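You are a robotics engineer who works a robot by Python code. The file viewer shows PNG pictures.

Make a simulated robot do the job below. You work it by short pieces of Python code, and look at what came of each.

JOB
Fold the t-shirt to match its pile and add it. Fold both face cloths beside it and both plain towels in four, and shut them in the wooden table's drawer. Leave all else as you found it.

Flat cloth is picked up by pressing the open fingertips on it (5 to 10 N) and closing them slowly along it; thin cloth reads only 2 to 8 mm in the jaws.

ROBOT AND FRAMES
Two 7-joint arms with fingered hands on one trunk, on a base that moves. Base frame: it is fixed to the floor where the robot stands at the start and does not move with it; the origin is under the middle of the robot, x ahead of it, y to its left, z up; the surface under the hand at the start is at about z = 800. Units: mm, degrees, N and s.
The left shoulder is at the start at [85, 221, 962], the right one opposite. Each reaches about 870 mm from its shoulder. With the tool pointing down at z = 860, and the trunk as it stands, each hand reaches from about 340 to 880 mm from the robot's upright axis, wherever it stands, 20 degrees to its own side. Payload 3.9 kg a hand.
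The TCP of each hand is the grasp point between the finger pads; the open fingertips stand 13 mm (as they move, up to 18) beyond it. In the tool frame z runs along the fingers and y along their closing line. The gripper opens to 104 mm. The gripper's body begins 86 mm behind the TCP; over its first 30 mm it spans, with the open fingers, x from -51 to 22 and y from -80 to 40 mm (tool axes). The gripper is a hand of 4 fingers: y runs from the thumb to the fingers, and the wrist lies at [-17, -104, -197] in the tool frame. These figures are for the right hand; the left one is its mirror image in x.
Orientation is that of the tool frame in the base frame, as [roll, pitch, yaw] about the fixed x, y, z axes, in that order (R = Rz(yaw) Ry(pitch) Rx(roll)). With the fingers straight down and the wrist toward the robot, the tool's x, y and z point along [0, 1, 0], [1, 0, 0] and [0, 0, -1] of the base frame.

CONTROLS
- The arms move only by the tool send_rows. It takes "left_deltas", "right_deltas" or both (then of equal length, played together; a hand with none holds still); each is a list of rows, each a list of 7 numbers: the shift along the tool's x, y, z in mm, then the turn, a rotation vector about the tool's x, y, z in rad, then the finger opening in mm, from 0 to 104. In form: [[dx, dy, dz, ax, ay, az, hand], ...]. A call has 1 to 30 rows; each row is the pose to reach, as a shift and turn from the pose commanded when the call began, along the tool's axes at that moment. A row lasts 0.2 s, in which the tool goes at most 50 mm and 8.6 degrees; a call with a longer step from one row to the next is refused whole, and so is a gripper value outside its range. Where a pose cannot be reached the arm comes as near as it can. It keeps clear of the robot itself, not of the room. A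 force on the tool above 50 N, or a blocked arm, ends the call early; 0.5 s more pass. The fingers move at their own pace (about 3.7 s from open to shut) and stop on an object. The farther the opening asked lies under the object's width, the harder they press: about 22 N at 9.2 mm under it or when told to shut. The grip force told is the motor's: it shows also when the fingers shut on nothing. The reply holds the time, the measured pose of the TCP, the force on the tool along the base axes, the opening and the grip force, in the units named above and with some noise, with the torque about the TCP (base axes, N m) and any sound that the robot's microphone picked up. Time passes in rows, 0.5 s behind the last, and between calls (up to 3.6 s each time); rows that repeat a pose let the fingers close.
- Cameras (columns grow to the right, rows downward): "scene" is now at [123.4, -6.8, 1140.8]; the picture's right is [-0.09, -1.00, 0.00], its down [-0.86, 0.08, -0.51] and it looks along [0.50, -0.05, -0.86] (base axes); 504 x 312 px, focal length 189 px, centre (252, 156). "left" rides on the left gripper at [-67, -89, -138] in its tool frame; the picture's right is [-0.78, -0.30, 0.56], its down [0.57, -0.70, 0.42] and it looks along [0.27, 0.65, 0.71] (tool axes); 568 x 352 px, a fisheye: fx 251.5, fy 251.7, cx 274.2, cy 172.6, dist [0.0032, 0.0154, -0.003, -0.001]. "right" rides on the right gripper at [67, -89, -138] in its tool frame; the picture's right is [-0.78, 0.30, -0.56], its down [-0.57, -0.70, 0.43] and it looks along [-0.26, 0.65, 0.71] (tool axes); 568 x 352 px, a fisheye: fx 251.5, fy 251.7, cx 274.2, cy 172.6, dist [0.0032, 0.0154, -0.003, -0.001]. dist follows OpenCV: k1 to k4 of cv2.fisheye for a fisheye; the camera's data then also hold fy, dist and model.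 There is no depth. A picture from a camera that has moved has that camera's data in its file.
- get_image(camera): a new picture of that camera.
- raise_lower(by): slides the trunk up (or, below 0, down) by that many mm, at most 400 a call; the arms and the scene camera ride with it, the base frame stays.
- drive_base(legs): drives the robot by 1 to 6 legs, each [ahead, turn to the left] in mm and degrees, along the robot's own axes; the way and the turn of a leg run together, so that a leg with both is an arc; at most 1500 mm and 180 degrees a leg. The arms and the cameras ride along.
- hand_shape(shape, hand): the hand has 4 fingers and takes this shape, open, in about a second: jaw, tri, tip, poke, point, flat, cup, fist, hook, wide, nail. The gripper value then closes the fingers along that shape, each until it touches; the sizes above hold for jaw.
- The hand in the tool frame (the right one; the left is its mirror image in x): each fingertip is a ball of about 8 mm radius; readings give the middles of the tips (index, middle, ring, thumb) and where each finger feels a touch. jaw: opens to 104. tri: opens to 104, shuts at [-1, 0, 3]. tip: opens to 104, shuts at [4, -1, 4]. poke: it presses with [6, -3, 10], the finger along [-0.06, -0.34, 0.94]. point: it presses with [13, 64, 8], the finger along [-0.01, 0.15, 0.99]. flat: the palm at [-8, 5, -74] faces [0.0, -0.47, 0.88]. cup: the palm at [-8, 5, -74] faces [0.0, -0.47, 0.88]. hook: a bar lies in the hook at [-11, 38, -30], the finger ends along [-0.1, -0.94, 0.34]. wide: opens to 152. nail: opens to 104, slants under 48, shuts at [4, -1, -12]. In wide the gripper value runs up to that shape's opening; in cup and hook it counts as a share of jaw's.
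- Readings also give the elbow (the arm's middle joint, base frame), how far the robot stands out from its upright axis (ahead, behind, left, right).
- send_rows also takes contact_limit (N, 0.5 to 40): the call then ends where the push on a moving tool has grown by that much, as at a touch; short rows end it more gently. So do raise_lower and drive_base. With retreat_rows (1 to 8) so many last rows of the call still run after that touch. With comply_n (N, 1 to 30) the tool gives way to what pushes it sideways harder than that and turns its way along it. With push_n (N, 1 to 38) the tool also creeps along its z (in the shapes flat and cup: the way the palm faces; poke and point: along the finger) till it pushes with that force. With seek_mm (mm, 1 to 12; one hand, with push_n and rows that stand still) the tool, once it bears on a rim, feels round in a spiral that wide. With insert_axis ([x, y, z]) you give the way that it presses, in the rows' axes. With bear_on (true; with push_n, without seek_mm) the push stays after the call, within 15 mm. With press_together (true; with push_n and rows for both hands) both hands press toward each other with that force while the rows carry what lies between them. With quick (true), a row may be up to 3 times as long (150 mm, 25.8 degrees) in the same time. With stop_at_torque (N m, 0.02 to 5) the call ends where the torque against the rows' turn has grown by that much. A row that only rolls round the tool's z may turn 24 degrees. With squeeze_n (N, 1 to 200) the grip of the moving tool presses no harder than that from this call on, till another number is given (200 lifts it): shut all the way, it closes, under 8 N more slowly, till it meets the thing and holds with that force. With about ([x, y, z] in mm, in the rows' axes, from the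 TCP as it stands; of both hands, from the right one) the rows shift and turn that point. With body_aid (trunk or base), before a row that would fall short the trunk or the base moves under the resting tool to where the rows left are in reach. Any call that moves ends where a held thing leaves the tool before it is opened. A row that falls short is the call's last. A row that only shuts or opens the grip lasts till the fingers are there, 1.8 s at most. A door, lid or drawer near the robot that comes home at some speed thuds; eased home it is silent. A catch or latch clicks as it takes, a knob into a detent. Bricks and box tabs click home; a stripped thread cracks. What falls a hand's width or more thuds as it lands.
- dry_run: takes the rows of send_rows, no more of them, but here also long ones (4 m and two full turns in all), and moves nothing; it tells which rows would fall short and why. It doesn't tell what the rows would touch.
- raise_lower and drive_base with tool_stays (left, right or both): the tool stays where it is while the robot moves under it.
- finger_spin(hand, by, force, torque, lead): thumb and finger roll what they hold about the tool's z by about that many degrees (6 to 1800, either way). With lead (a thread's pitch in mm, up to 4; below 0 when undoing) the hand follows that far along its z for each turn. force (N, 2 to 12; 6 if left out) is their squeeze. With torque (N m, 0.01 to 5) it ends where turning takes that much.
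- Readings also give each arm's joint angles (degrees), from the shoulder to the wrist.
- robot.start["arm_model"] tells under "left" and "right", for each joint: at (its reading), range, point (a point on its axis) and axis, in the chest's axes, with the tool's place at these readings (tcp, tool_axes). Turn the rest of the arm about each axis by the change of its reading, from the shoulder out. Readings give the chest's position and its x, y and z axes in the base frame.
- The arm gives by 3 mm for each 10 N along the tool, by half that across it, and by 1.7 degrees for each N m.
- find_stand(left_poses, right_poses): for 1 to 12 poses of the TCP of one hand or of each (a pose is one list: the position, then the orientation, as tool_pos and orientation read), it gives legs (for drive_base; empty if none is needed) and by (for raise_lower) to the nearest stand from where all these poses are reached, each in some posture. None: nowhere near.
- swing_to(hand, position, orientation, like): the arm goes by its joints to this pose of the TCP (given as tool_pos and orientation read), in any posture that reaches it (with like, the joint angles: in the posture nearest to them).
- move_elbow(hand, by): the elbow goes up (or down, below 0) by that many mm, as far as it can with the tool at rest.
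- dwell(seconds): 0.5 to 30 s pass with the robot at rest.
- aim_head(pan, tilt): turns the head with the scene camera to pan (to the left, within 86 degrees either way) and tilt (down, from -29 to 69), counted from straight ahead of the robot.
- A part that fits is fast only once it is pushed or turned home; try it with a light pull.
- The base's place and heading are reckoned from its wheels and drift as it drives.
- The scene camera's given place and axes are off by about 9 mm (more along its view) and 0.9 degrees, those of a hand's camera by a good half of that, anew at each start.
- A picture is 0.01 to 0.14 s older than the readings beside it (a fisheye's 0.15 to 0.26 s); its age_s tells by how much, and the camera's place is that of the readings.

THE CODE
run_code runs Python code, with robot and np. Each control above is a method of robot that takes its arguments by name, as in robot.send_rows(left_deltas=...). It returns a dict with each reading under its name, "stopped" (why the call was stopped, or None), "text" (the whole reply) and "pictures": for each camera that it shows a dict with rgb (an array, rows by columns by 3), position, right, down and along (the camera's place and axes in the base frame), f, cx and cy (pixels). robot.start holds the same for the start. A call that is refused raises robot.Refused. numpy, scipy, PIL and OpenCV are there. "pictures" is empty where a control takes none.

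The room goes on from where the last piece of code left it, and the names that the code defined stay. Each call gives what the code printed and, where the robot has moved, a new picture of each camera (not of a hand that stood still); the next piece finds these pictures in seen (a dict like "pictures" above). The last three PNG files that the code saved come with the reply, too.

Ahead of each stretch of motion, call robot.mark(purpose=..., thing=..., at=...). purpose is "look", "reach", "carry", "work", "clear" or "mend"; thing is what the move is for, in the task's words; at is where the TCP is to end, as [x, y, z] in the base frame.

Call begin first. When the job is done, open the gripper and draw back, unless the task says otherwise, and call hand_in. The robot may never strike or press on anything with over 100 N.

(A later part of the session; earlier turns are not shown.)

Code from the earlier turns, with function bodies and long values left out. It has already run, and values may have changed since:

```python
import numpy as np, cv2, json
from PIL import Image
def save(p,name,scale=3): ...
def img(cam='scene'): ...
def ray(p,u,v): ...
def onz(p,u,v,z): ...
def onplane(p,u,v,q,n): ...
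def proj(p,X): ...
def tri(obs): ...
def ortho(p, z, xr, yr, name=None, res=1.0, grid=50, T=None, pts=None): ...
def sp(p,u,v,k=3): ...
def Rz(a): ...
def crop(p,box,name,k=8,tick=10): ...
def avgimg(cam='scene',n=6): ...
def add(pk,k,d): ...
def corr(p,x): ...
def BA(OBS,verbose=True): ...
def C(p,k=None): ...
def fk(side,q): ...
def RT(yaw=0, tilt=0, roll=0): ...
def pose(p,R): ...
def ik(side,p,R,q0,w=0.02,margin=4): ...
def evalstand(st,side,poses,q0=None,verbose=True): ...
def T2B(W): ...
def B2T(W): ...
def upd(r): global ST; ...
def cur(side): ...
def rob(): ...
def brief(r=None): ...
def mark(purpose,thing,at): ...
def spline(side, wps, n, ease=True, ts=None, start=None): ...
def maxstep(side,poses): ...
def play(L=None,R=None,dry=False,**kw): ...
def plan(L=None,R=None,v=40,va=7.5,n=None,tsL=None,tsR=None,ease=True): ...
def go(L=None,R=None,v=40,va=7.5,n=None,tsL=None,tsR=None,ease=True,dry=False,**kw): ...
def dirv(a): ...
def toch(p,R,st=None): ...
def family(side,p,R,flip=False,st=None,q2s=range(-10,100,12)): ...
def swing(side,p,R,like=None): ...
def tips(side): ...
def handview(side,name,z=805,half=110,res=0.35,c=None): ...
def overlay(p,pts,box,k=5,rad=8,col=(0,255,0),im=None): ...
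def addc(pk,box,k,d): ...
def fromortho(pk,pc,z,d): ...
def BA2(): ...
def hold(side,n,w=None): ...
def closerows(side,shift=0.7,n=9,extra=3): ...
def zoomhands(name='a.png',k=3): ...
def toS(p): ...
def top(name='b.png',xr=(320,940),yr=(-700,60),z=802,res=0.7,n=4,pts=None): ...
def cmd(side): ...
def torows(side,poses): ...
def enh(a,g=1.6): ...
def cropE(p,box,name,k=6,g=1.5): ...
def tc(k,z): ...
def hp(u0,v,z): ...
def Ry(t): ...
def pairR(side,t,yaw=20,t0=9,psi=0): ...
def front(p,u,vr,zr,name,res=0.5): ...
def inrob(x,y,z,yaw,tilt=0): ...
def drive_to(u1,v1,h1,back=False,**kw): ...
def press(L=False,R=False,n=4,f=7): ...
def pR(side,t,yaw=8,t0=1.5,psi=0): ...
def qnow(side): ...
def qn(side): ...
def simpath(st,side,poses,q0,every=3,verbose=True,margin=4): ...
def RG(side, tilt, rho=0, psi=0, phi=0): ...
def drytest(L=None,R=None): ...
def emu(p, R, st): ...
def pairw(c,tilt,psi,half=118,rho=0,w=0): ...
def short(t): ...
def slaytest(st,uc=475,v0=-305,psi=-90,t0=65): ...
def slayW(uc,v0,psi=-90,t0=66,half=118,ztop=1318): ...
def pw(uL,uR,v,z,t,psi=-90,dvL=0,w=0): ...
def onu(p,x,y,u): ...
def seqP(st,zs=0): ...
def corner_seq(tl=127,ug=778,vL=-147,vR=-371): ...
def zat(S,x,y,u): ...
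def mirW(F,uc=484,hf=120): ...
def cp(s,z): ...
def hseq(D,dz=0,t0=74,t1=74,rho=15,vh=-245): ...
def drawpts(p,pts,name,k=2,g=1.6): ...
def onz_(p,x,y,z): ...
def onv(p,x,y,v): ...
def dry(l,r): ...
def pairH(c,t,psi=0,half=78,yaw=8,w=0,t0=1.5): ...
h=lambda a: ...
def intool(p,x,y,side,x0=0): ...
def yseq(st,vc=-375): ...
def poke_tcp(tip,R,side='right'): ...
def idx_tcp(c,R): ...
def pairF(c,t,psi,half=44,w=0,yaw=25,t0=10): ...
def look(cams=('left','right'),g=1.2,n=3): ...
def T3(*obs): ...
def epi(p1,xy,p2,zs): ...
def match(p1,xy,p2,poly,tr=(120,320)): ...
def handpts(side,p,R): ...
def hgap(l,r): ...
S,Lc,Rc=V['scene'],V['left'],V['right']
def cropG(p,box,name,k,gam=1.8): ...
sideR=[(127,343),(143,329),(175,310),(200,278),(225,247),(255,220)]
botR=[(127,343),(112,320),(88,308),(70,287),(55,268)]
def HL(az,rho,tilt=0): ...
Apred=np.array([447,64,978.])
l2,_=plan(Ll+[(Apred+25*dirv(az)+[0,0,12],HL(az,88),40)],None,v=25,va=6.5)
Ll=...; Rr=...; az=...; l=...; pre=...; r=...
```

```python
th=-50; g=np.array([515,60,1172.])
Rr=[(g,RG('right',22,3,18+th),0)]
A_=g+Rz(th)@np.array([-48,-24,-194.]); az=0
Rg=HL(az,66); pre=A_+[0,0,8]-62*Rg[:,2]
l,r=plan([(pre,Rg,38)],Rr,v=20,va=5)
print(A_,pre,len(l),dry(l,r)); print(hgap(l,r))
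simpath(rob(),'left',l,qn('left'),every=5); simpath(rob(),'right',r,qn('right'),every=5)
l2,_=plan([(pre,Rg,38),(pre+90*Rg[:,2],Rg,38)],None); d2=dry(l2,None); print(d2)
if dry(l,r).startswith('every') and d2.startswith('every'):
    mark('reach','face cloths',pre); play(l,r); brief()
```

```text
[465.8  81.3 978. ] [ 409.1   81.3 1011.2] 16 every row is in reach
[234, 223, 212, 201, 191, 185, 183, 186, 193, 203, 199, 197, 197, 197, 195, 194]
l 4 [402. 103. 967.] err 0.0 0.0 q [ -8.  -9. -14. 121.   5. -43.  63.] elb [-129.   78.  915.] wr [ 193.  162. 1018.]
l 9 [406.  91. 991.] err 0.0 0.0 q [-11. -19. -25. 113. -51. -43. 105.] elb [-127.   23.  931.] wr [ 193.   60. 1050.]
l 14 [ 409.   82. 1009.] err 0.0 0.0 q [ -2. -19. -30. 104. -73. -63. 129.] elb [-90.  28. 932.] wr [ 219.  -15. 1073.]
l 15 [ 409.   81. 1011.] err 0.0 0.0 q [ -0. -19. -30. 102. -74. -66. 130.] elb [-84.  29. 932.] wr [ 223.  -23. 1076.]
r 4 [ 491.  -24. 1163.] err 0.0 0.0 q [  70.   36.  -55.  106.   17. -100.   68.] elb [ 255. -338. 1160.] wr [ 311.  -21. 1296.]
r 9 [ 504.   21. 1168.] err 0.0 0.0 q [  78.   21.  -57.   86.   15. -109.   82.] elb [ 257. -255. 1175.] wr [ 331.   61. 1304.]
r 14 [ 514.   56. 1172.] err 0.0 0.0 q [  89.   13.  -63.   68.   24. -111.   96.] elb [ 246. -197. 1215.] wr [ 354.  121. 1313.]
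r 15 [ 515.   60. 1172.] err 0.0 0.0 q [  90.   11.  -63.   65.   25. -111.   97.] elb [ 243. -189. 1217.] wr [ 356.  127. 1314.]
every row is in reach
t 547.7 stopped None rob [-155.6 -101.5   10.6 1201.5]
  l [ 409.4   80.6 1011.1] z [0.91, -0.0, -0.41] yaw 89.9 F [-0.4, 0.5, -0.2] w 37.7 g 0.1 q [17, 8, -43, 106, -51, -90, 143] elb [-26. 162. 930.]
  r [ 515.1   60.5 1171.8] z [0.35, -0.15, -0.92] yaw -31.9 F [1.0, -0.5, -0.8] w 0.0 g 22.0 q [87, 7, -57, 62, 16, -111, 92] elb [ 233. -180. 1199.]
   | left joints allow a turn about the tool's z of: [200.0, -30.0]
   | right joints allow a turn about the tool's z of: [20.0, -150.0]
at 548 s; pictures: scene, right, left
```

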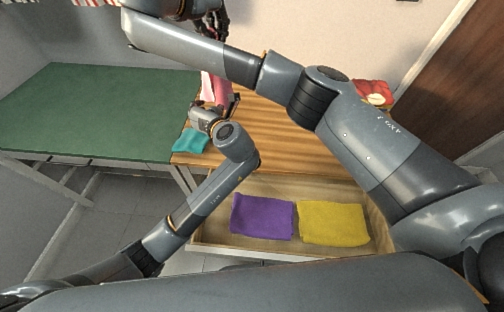

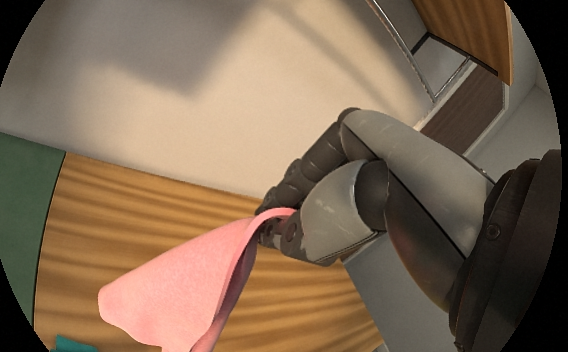

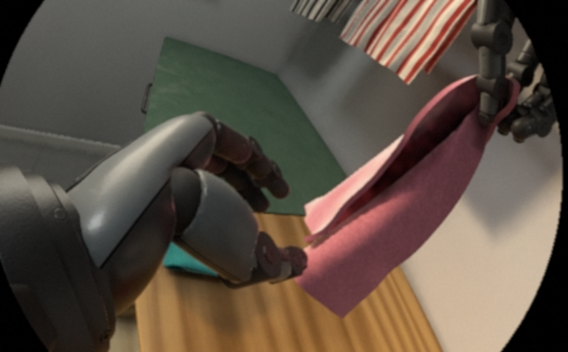

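```python
V=look(('left','right','scene'),n=1)
```

```text
at 550 s; pictures: a.png, b.png, c.png
```

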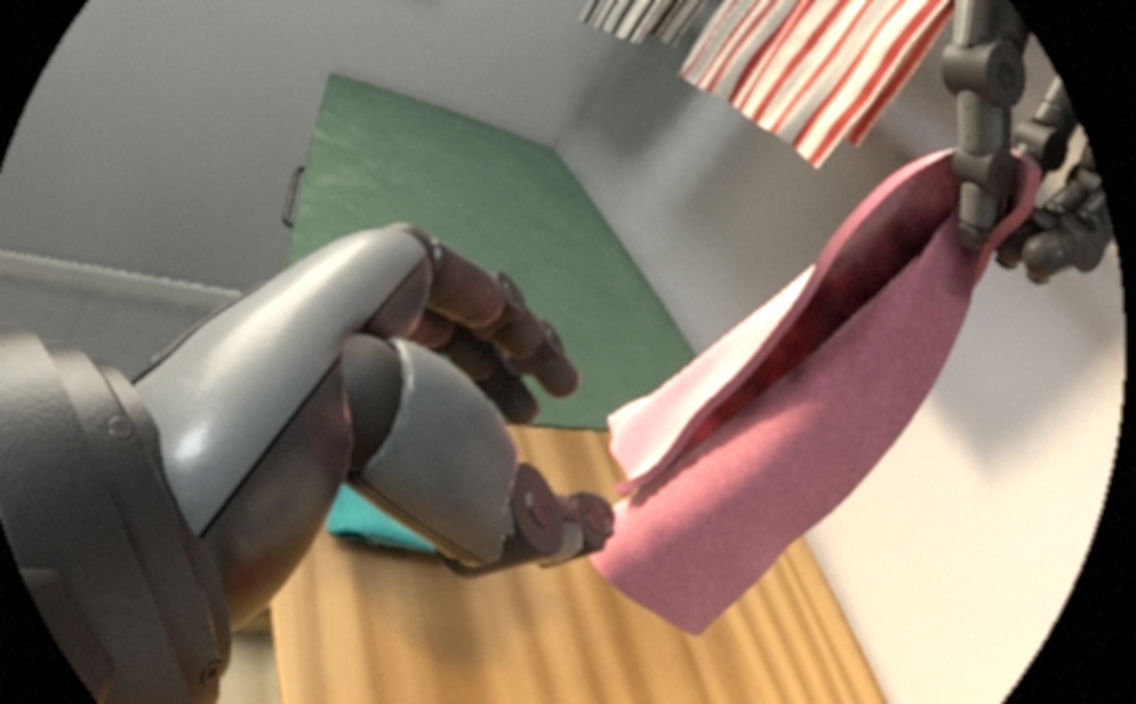

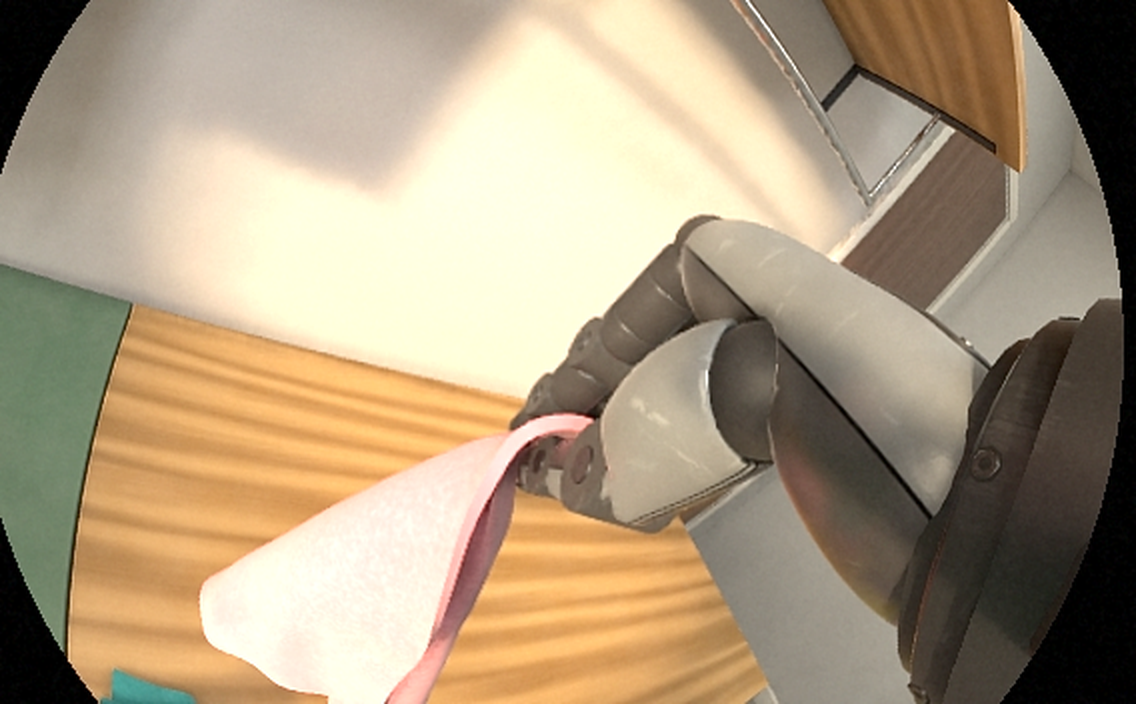

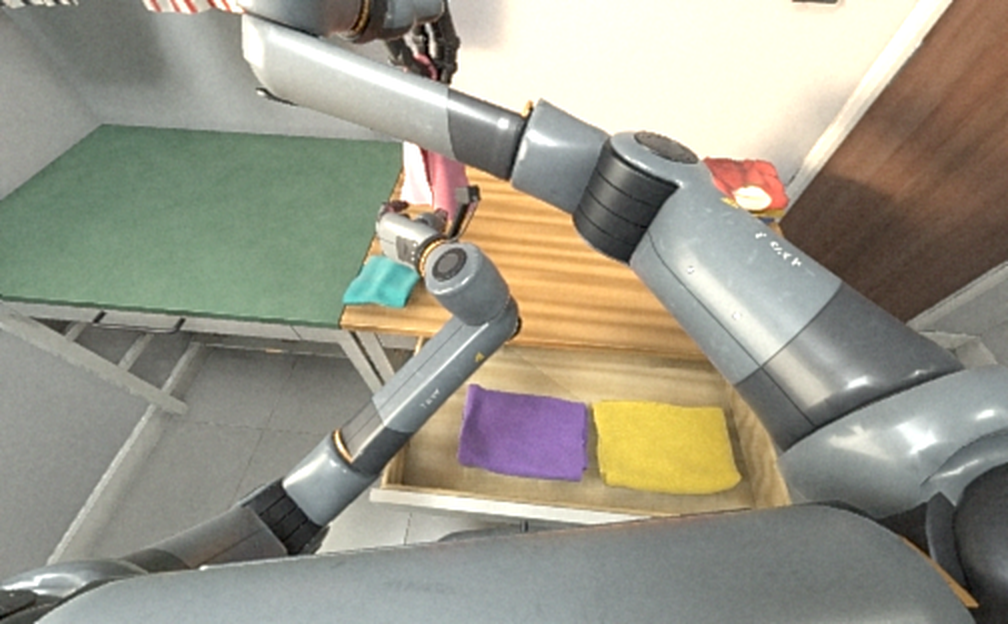

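```python
V={c:C(avgimg(c,3),{'left':'l','right':'r','scene':None}[c]) for c in ('left','right','scene')}
S,Lc,Rc=V['scene'],V['left'],V['right']
cropE(Lc,(270,130,450,330),'a.png',5,1.3)
cropG(Rc,(80,195,300,352),'b.png',5,3)
cropG(S,(185,65,245,120),'c.png',15,1.5)
print(B2T(Lc['position']).round(),B2T(Rc['position']).round())
o,d=ray(Lc,309,245)
for t in (200,215,230,245,260,275):
    X=o+d*t; print(B2T(X).round(),proj(Rc,X).round(1),proj(S,X).round(1))
```

```text
[ 309.   -6. 1126.] [ 432.  176. 1266.]
[443.  69. 998.] [191.5 371.8] [215.6 103. ]
[453.  75. 988.] [181.  364.8] [215.  103.2]
[463.  80. 979.] [171.2 357.8] [214.4 103.4]
[473.  86. 969.] [162.1 351.1] [213.8 103.6]
[484.  91. 959.] [153.6 344.5] [213.2 103.8]
[494.  97. 950.] [145.7 338.2] [212.6 104. ]
at 551 s; pictures: a.png, b.png, c.png
```

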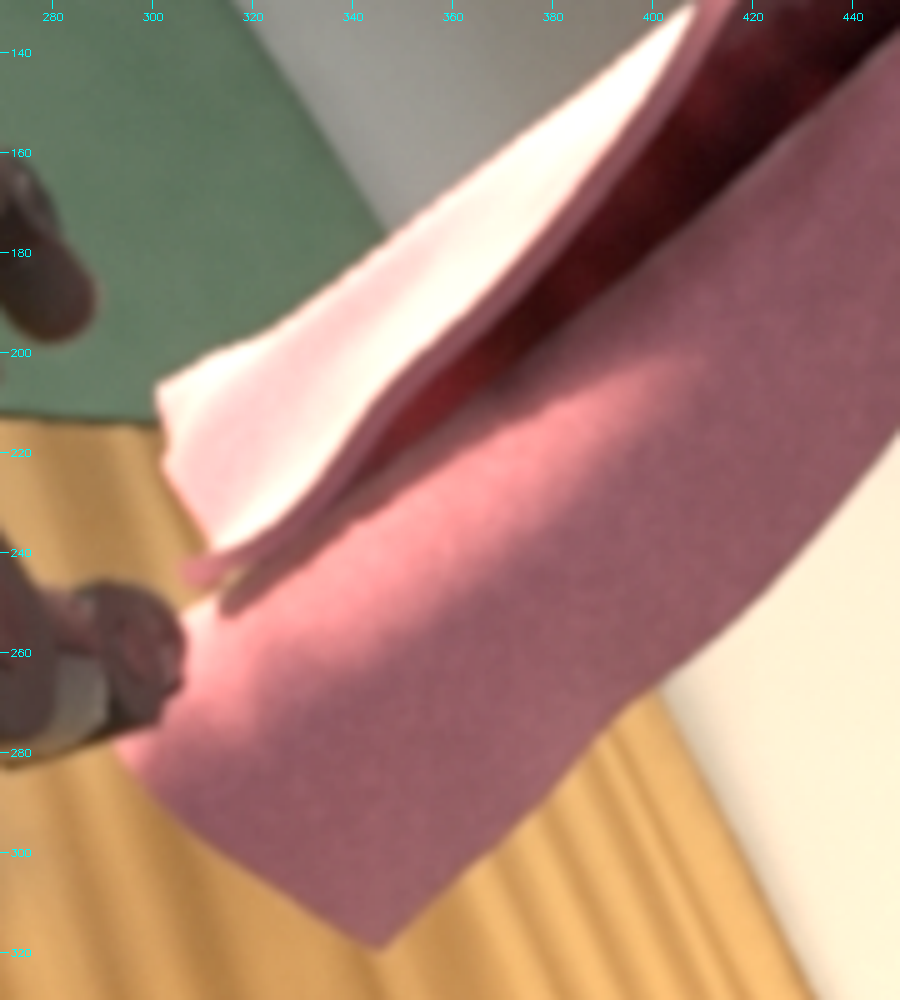

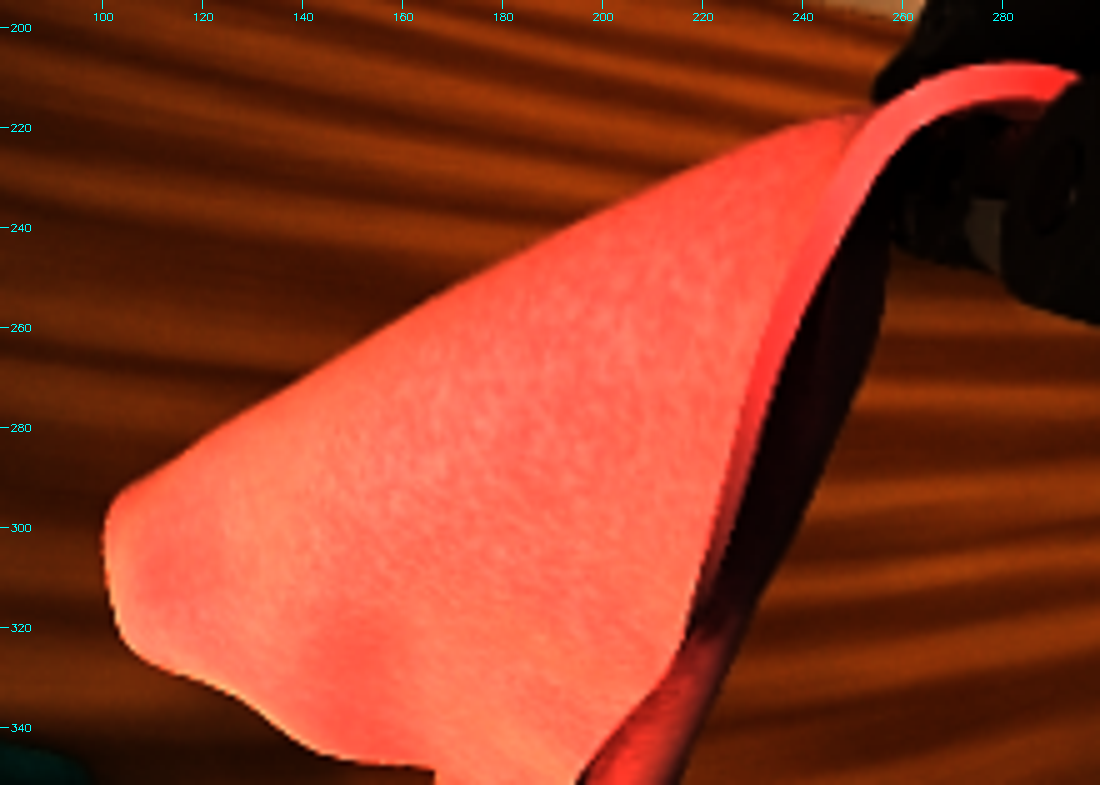

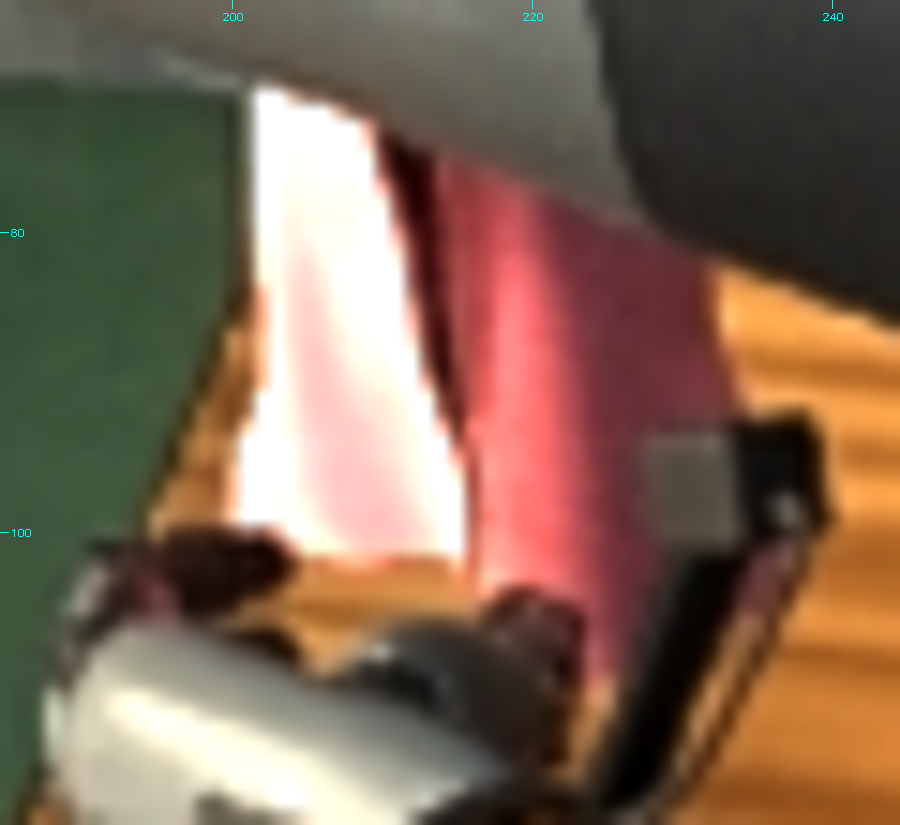

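```python
sideR=[(170,360),(195,351),(203,340),(213,329),(218,310),(224,287),(233,258),(248,228)]
for xy in ((325,236),(346,210),(362,196),(380,177),(400,152),(415,125)): 
    X,e=match(Lc,xy,Rc,sideR,(120,300)); print('side',xy,X,e,proj(S,T2B(X)).round(1))
# lobe's left silhouette, seen from left cam and scene
lobS=[(216,103),(215,92),(213.5,76)]
for xy in ((325,243),(350,218),(375,199),(400,178)):
    for u in (480,495,510):
        X=onu(Lc,*xy,u); print('lobe',xy,X.round(),proj(S,T2B(X)).round(1),proj(Rc,T2B(X)).round(1))
print(tips('left').round())
```

```text
side (325, 236) [ 462.   75. 1001.] 0.4 [214.8  98.3]
side (346, 210) [ 460.   78. 1033.] 0.4 [212.2  90.4]
side (362, 196) [ 462.   77. 1050.] 0.2 [211.8  85.3]
side (380, 177) [ 466.   79. 1069.] 0.5 [210.4  78.9]
side (400, 152) [ 467.   82. 1092.] 0.1 [208.1  71.5]
side (415, 125) [ 470.   88. 1113.] 0.4 [205.   63.9]
lobe (325, 243) [480.  79. 983.] [215.5  99.3] [169.7 342.9]
lobe (325, 243) [495.  87. 970.] [214.7  99.4] [157.8 333.1]
lobe (325, 243) [510.  94. 957.] [214.   99.4] [147.1 323.7]
lobe (350, 218) [ 480.   80. 1020.] [213.4  90. ] [179.2 335.9]
lobe (350, 218) [ 495.   88. 1010.] [212.5  89.5] [166.3 324.5]
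lobe (350, 218) [ 510.   96. 1001.] [211.7  89. ] [154.6 313.6]
lobe (375, 199) [ 480.   77. 1049.] [213.1  82.1] [193.2 328.4]
lobe (375, 199) [ 495.   84. 1042.] [212.2  81.1] [179.8 315.6]
lobe (375, 199) [ 510.   91. 1035.] [211.3  80.1] [167.5 303.3]
lobe (400, 178) [ 480.   74. 1076.] [212.6  74.2] [208.1 319.8]
lobe (400, 178) [ 495.   81. 1072.] [211.6  72.7] [194.3 305.5]
lobe (400, 178) [ 510.   88. 1067.] [210.7  71.1] [181.5 291.5]
[[ 416.  107. 1017.]
 [ 408.  107.  999.]
 [ 396.  108.  981.]
 [ 413.   53. 1011.]]
at 551 s; pictures: none, as the robot has not moved
```

```python
Rg=HL(4,66); y=Rg[:,1]; zz=Rg[:,2]
def tcp_for_thumb(t,R,w): return np.array(t,float)+(w/2+8)*R[:,1]-3*R[:,2]
wp=[(445,60,1040),(468,66,1043),(484,78,1030),(486,79,990)]
l,_=plan([(tcp_for_thumb(t,Rg,38),Rg,38) for t in wp],None,v=11)
d=dry(l,None); print(len(l),d)
if d.startswith('every'):
    mark('reach','face cloths',l[-1][0]); play(l,None); brief(); print(tips('left').round())
    V={c:C(avgimg(c,2),{'left':'l','right':'r','scene':None}[c]) for c in ('left','right','scene')}
    S,Lc,Rc=V['scene'],V['left'],V['right']
    cropE(Lc,(200,110,450,345),'a.png',4,1.3); cropG(Rc,(60,195,300,352),'b.png',4,2); cropG(S,(180,65,245,120),'c.png',14,1.3)
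```

```text
18 every row is in reach
t 554.7 stopped None rob [-155.6 -101.5   10.6 1201.2]
  l [481.4 106.4 990.6] z [0.91, 0.06, -0.4] yaw 93.9 F [-0.1, 0.2, -0.1] w 37.7 g 0.1 q [27, 8, -40, 89, -46, -86, 151] elb [ 24. 164. 953.]
  r [ 515.    60.4 1171.9] z [0.35, -0.15, -0.92] yaw -31.8 F [0.8, -0.8, -0.5] w 0.0 g 22.2 q [87, 7, -57, 62, 15, -111, 92] elb [ 234. -180. 1199.]
   | left joints allow a turn about the tool's z of: [200.0, -50.0]
[[486. 134. 997.]
 [479. 133. 979.]
 [467. 133. 961.]
 [487.  79. 990.]]
at 555 s; pictures: scene, left, a.png, b.png, c.png
```

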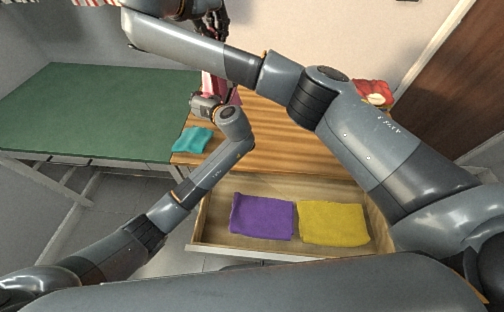

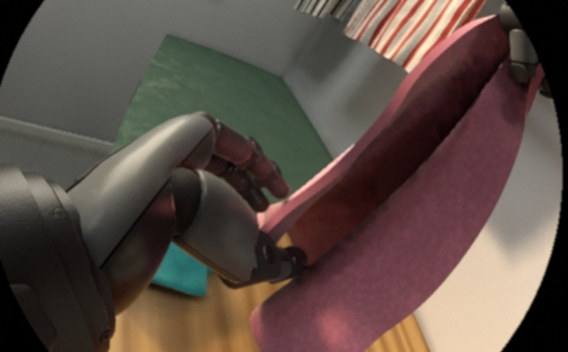

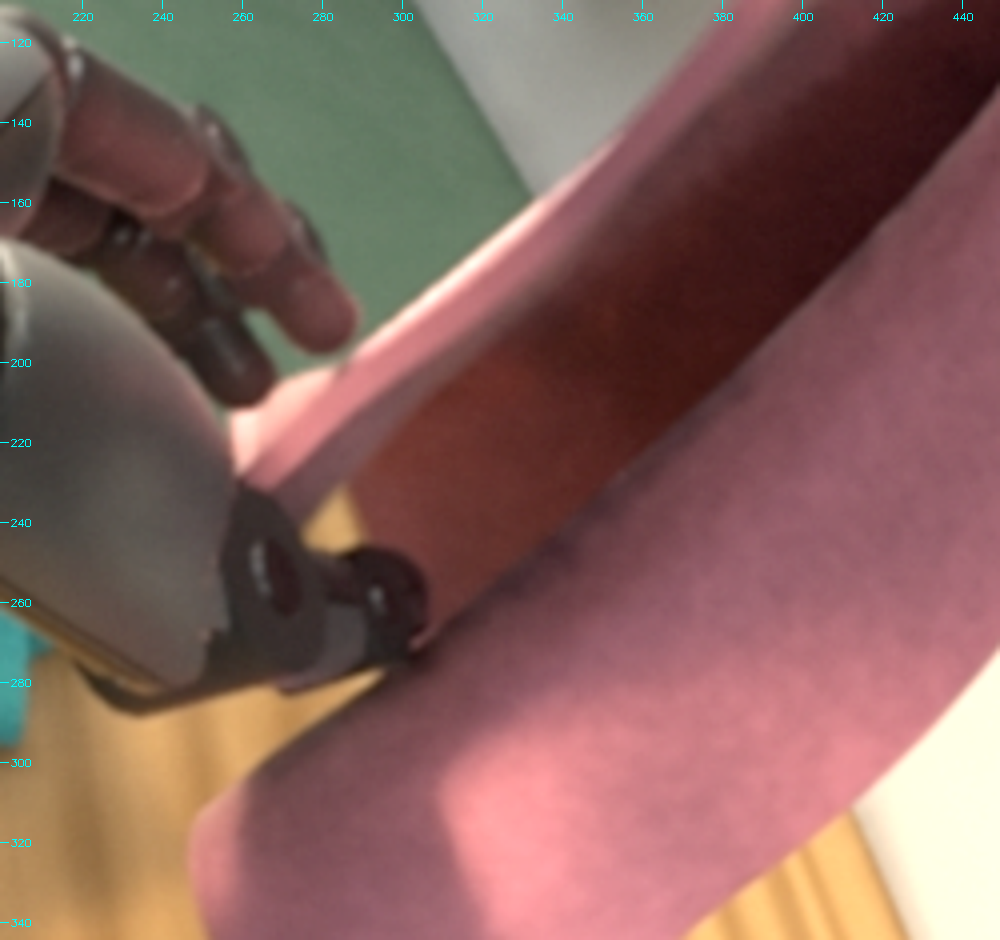

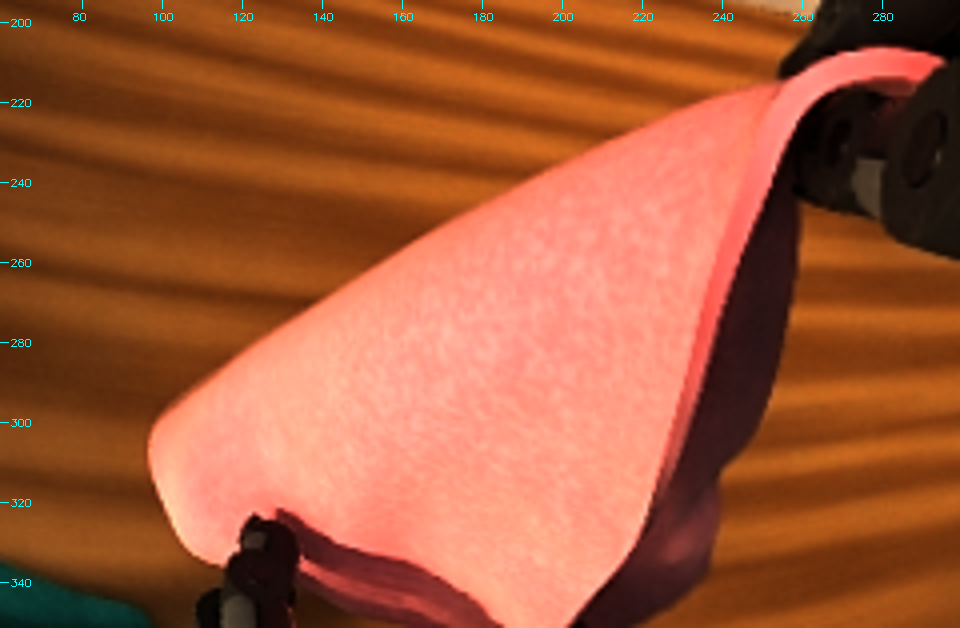

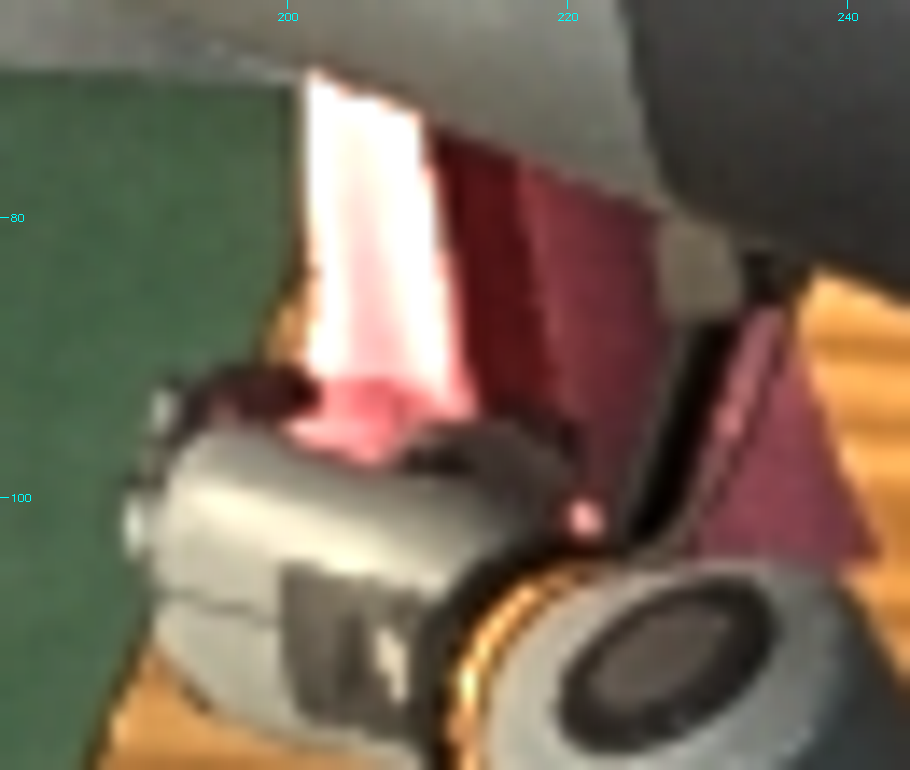

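```python
p,R=cur('left'); tg=p-9*y+2*zz
mark('reach','face cloths',tg)
l=spline('left',[(tg,R,0)],7,False,None)
play(l+[l[-1]]*2,None); brief()
V={c:C(avgimg(c,2),{'left':'l','right':'r','scene':None}[c]) for c in ('left','right','scene')}
S,Lc,Rc=V['scene'],V['left'],V['right']
cropE(Lc,(200,110,450,345),'a.png',4,1.3); cropG(Rc,(60,195,300,352),'b.png',4,2)
```

```text
t 557.6 stopped None rob [-155.6 -101.5   10.6 1201.2]
  l [484.   97.2 990.1] z [0.91, 0.06, -0.4] yaw 93.9 F [-0.2, 0.5, 0.1] w 6.7 g 22.7 q [28, 7, -40, 87, -46, -86, 151] elb [ 28. 158. 955.]
  r [ 515.1   60.4 1171.9] z [0.35, -0.15, -0.92] yaw -31.8 F [0.9, -0.6, -0.6] w 0.0 g 22.2 q [87, 7, -57, 62, 15, -111, 92] elb [ 234. -180. 1199.]
   | left_mean force: [-0.23, 0.52, 0.08]
   | right_mean force: [1.0, -0.5, -0.74]
   | left joints allow a turn about the tool's z of: [200.0, -40.0]
at 559 s; pictures: scene, left, a.png, b.png
```

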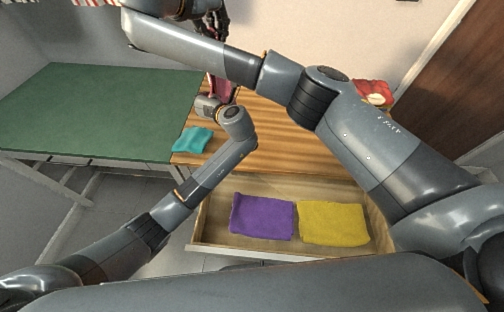

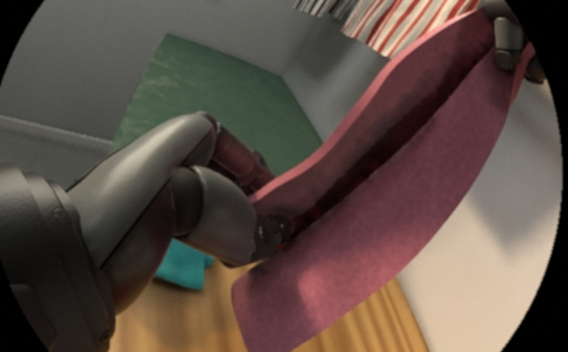

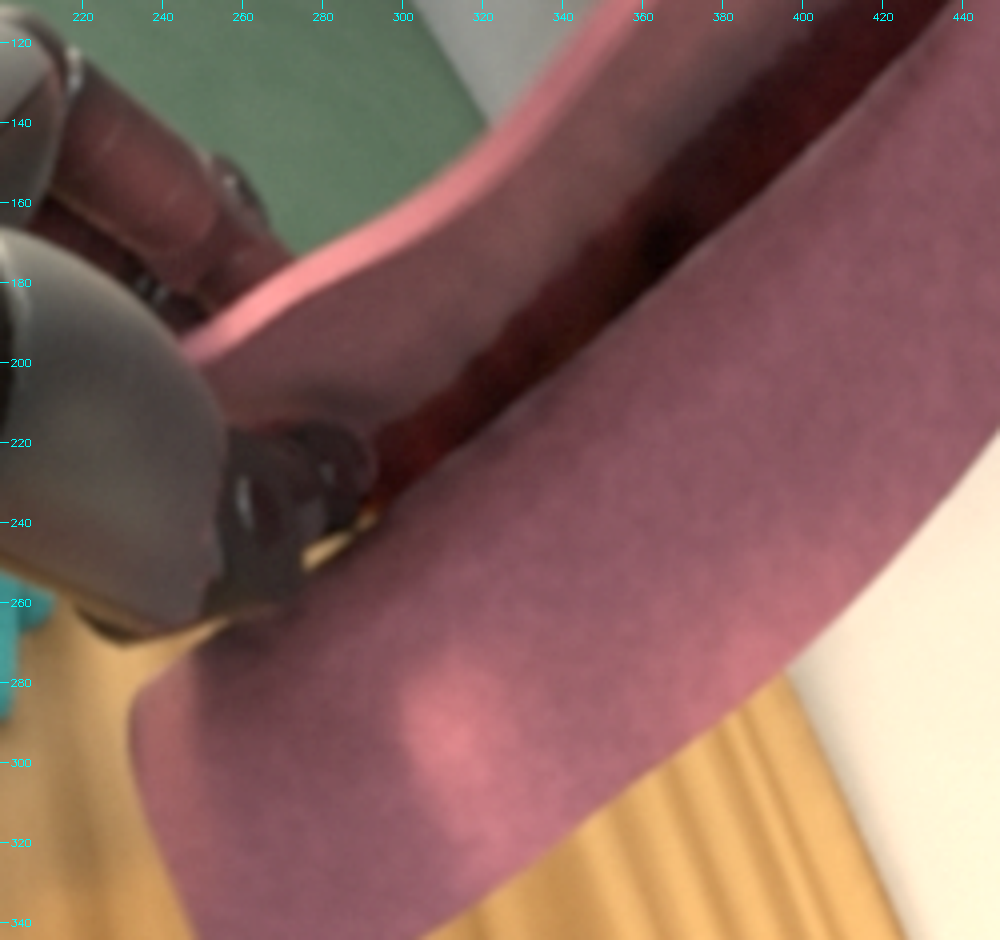

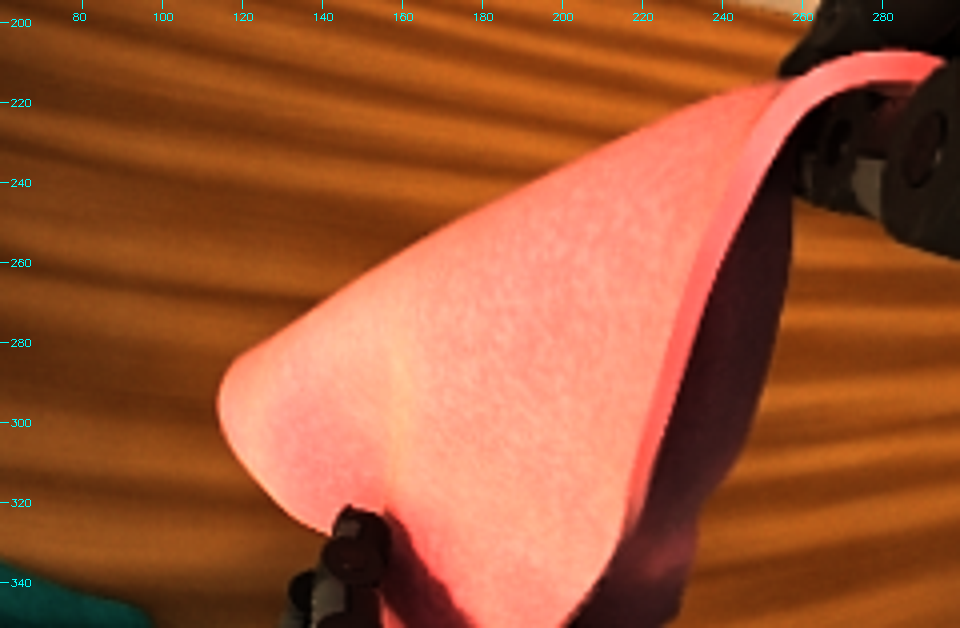

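```python
def pairS(c,tilt,psi,half=105,rL=10,rR=5,w=0):
    lat=dirv(psi+90); c=np.array(c,float)
    return (c+half*lat,RG('left',tilt,rL,psi),w),(c-half*lat,RG('right',tilt,rR,psi),w)
psi=30; f=dirv(psi)
cf=np.array([432,-120,0.])          # middle of the free edge on the table
def cs(s,z): return cf+s*f+[0,0,z]
a=pairS(cs(-10,1062),15,psi,103)
L=[((455,62,1045),RG('left',8,42,62),0),a[0]]; R=[((505,-55,1140),RG('right',18,4,-2),0),a[1]]
l,r=plan(L,R,v=25,va=6,tsL=[.45,1],tsR=[.45,1])
print(len(l),dry(l,r)); print([round(np.linalg.norm(x[0]-y_[0])) for x,y_ in zip(l,r)]); print(hgap(l,r))
ws=[pairS(cs(s,z),t,psi,108) for s,z,t in ((25,1015,12),(125,915,15),(25,823,34))]
l2,r2=plan(L+[w[0] for w in ws],R+[w[1] for w in ws],v=30)
print(dry(l2,r2)); simpath(rob(),'left',l2,qn('left'),every=5); simpath(rob(),'right',r2,qn('right'),every=5)
```

```text
19 every row is in reach
[184, 179, 174, 168, 163, 159, 157, 157, 160, 164, 168, 173, 178, 183, 188, 194, 198, 203, 206]
[140, 130, 120, 110, 101, 96, 95, 89, 71, 60, 54, 54, 59, 67, 76, 86, 95, 103, 109]
every row is in reach
l 4 [ 480.   92. 1010.] err 0.0 0.0 q [ 28.   9. -40.  95. -40. -86. 137.] elb [ 29. 175. 957.] wr [ 293.   -2. 1088.]
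l 9 [ 466.   76. 1035.] err 0.0 0.0 q [ 30.  12. -39. 105. -28. -88. 117.] elb [ 35. 190. 964.] wr [ 277.   15. 1137.]
l 14 [ 435.   38. 1052.] err 0.0 0.0 q [ 34.  14. -41. 112. -17. -96.  97.] elb [ 53. 197. 978.] wr [ 256.    3. 1181.]
l 19 [ 376.  -30. 1061.] err 0.0 0.0 q [  41.   11.  -49.  116.  -12. -111.   81.] elb [ 83. 176. 998.] wr [ 215.  -61. 1213.]
l 24 [418.  -2. 994.] err 0.0 0.0 q [ 36.  12. -46. 107. -11. -98.  74.] elb [ 61. 184. 980.] wr [ 268.  -30. 1157.]
l 29 [486.  36. 919.] err 0.0 0.0 q [ 36.  15. -46.  91. -11. -79.  77.] elb [ 59. 199. 983.] wr [ 331.    5. 1077.]
l 34 [456.  19. 861.] err 0.0 0.0 q [ 28.  16. -56.  88. -30. -72.  91.] elb [ 22. 204. 959.] wr [277. -26. 986.]
l 39 [400. -14. 823.] err 0.0 0.0 q [ 22.  16. -66.  87. -47. -75. 103.] elb [-11. 199. 942.] wr [207. -67. 923.]
r 4 [ 513.   23. 1164.] err 0.0 0.0 q [  80.   22.  -58.   84.   20. -108.   89.] elb [ 258. -255. 1185.] wr [ 347.   59. 1309.]
r 9 [ 507.  -36. 1146.] err 0.0 0.0 q [ 68.  38. -51. 104.  24. -98.  79.] elb [ 252. -352. 1153.] wr [ 344.  -47. 1298.]
r 14 [ 491. -135. 1115.] err 0.0 0.0 q [ 48.  59. -36. 121.  36. -77.  62.] elb [ 189. -476. 1130.] wr [ 345. -196. 1271.]
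r 19 [ 475. -214. 1061.] err 0.0 0.0 q [ 26.  74. -21. 123.  60. -53.  33.] elb [ 108. -549. 1139.] wr [ 361. -319. 1222.]
r 24 [ 546. -181.  978.] err 0.0 0.0 q [ 36.  58. -35. 104.  52. -50.  27.] elb [ 158. -491. 1092.] wr [ 436. -283. 1143.]
r 29 [ 594. -151.  910.] err 0.0 0.0 q [ 39.  46. -41.  87.  46. -39.  23.] elb [ 178. -441. 1062.] wr [ 478. -258. 1068.]
r 34 [ 560. -171.  857.] err 0.0 0.0 q [ 22.  44. -35.  91.  30. -23.  25.] elb [ 115. -459. 1009.] wr [ 421. -290.  984.]
r 39 [ 508. -201.  823.] err 0.0 0.0 q [  6.  41. -28.  96.  21. -11.  23.] elb [  42. -473.  979.] wr [ 356. -328.  926.]
at 559 s; pictures: scene
```

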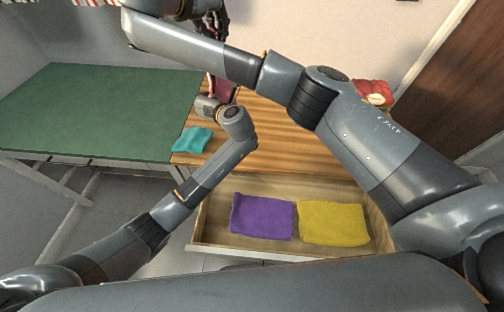

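```python
a=pairS(cs(-10,1062),15,psi,104,rL=14,rR=8)
L=[((468,84,1010),RG('left',5,56,75),0),((432,38,1040),RG('left',10,36,50),0),a[0]]
R=[((515,-25,1158),RG('right',20,8,-8),0),((503,-125,1118),RG('right',17,13,16),0),a[1]]
l,r=plan(L,R,v=25,va=6,tsL=[.33,.66,1],tsR=[.33,.66,1])
d=dry(l,r); print(len(l),d); D=[round(np.linalg.norm(x[0]-y_[0])) for x,y_ in zip(l,r)]; print(D); G=hgap(l,r); print(G)
if d.startswith('every') and min(G)>=90 and max(D)<=210:
    mark('work','face cloths',a[0][0]); play(l,r); brief()
```

```text
20 every row is in reach
[188, 188, 188, 188, 188, 188, 189, 191, 191, 191, 192, 193, 195, 198, 200, 202, 204, 205, 207, 208]
[143, 137, 130, 124, 120, 117, 119, 124, 115, 108, 107, 113, 118, 119, 120, 122, 124, 126, 128, 129]
t 563.6 stopped None rob [-155.6 -101.5   10.6 1201.1]
  l [ 372.1  -35.  1061.3] z [0.34, -0.08, -0.94] yaw 30.1 F [-0.1, 0.1, -0.1] w 1.9 g 22.3 q [44, 16, -51, 119, -5, -109, 82] elb [  89.  198. 1012.]
  r [ 473.8 -214.6 1062.4] z [0.15, 0.25, -0.96] yaw 29.5 F [0.9, -0.4, -0.4] w 0.0 g 21.5 q [24, 66, -15, 122, 61, -59, 29] elb [ 109. -538. 1103.]
   | left joints allow a turn about the tool's z of: [280.0, -10.0]
   | right joints allow a turn about the tool's z of: [140.0, -200.0]
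at 564 s; pictures: scene, right, left
```

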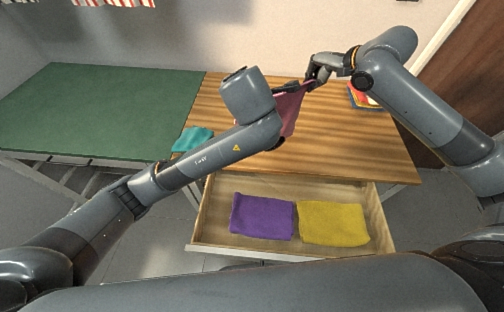

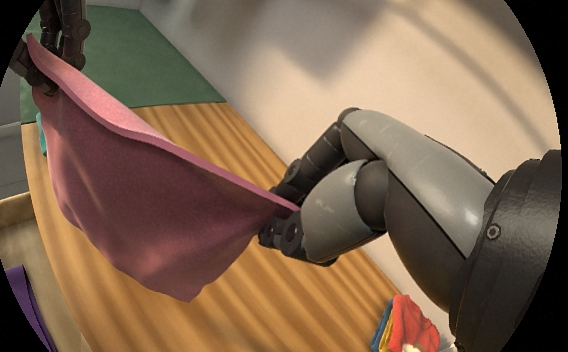

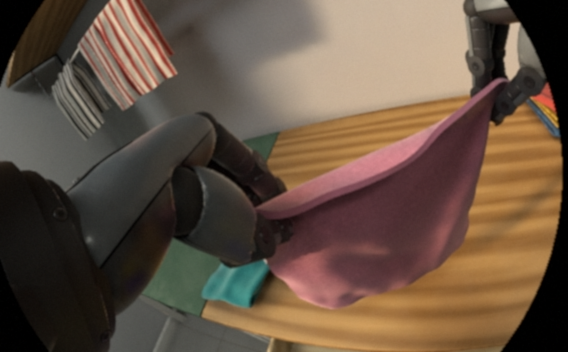

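```python
V=look(('left','right','scene'),n=1)
```

```text
at 565 s; pictures: a.png, b.png, c.png
```

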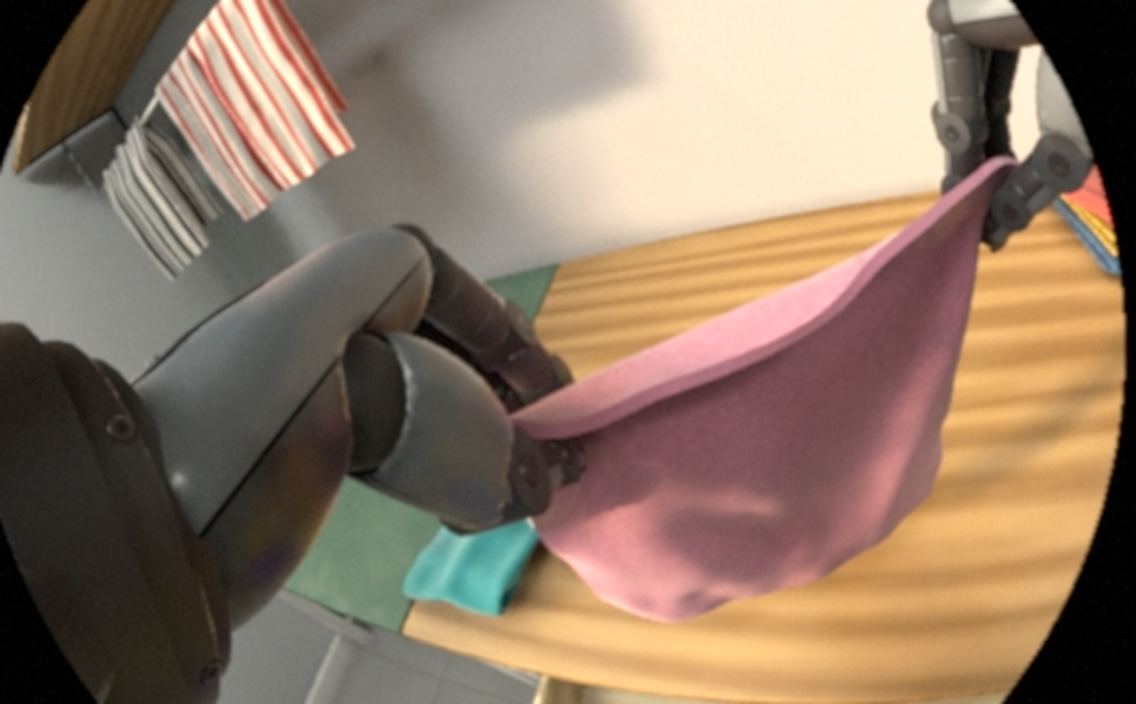

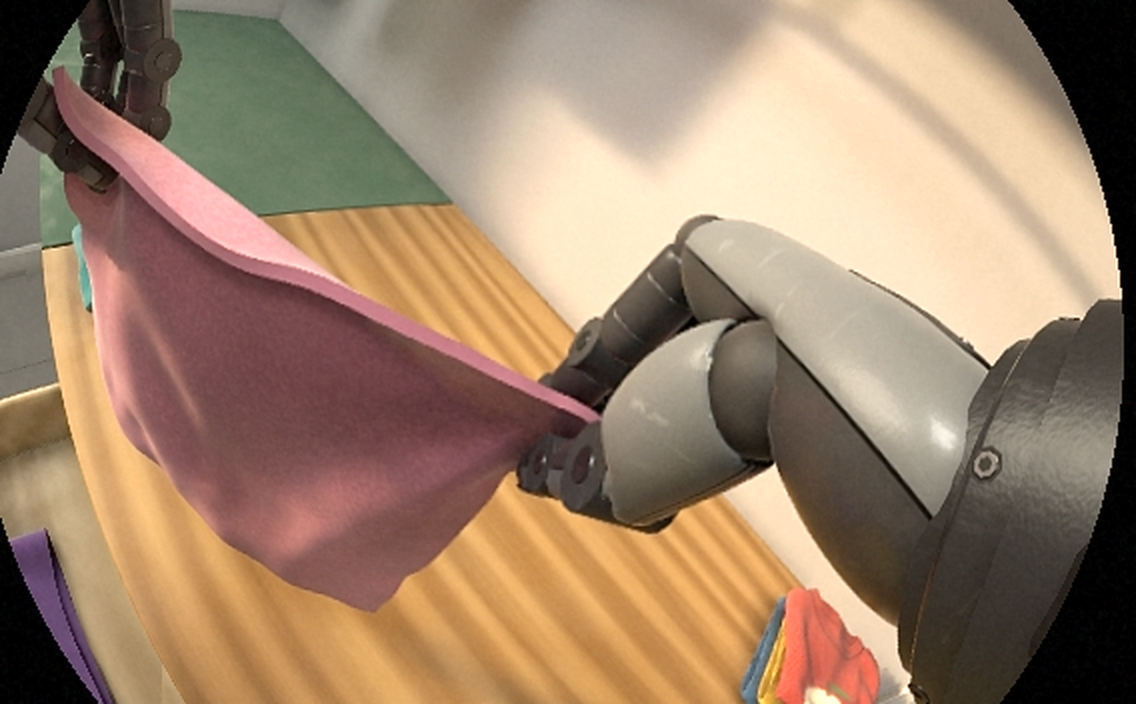

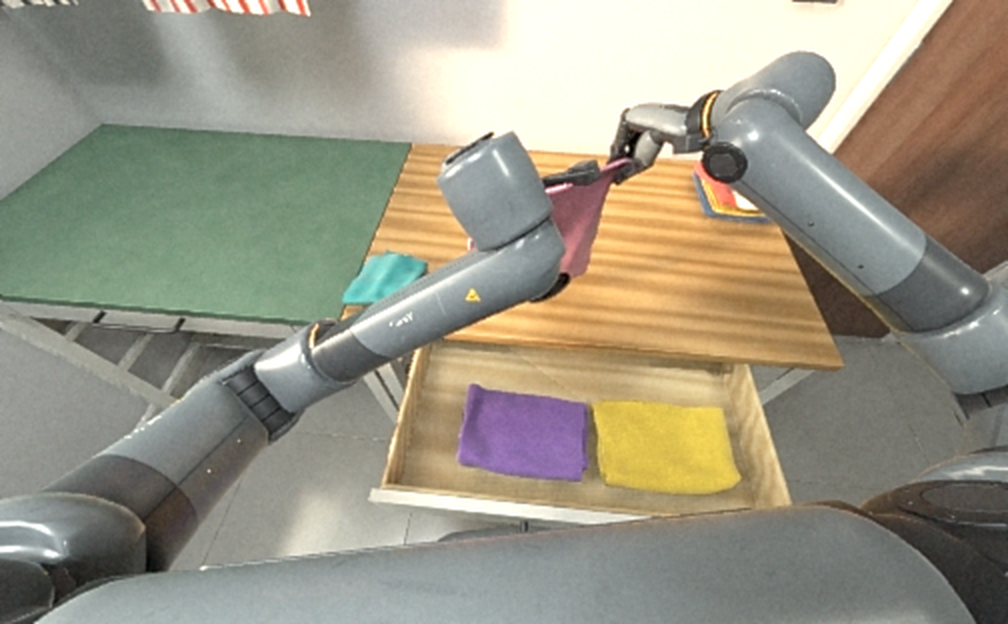

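```python
V={c:C(avgimg(c,4),{'left':'l','right':'r','scene':None}[c]) for c in ('left','right','scene')}
S,Lc,Rc=V['scene'],V['left'],V['right']
cropE(Lc,(240,60,530,330),'a.png',4,1.5); cropE(Rc,(10,20,310,320),'b.png',3.5 if False else 4,1.5)
borderL=[(268,268),(277,281),(290,291),(302,301),(320,308),(340,311),(355,305),(366,299),(385,297),(405,292),(425,279),(442,270),(465,249),(470,235),(471,215),(480,175),(488,130)]
for xy in ((52,180),(63,218),(82,235),(110,270),(130,280),(160,298),(187,305),(204,288),(240,254)):
    print(xy,match(Rc,xy,Lc,borderL,(120,450)))
cL,cR=cur('left')[0],cur('right')[0]
q=(cL+cR)/2
def plane_view(p,name=None,res=0.7):
    lat=dirv(psi+90)
    T=lambda W: T2B(q*[1,1,0]+W[...,1:2]*lat+np.stack([0*W[...,0],0*W[...,0],W[...,0]],-1))
    return ortho(p,0,(790,1120),(-170,170),name,res=res,T=T)
Image.fromarray(enh(np.hstack([plane_view(Lc),plane_view(Rc)]),1.3)).save('c.png')
```

```text
(52, 180) (array([372.,  12., 889.]), np.float64(0.2))
(63, 218) (array([374., -24., 848.]), np.float64(0.1))
(82, 235) (array([ 367., -162., 1041.]), np.float64(0.4))
(110, 270) (array([ 384., -166.,  979.]), np.float64(0.1))
(130, 280) (array([ 397., -176.,  965.]), np.float64(0.2))
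(160, 298) (array([ 432., -190.,  892.]), np.float64(0.0))
(187, 305) (array([ 468., -209.,  853.]), np.float64(0.1))
(204, 288) (array([ 478., -208.,  907.]), np.float64(0.1))
(240, 254) (array([ 479., -211., 1004.]), np.float64(0.2))
at 565 s; pictures: a.png, b.png, c.png
```

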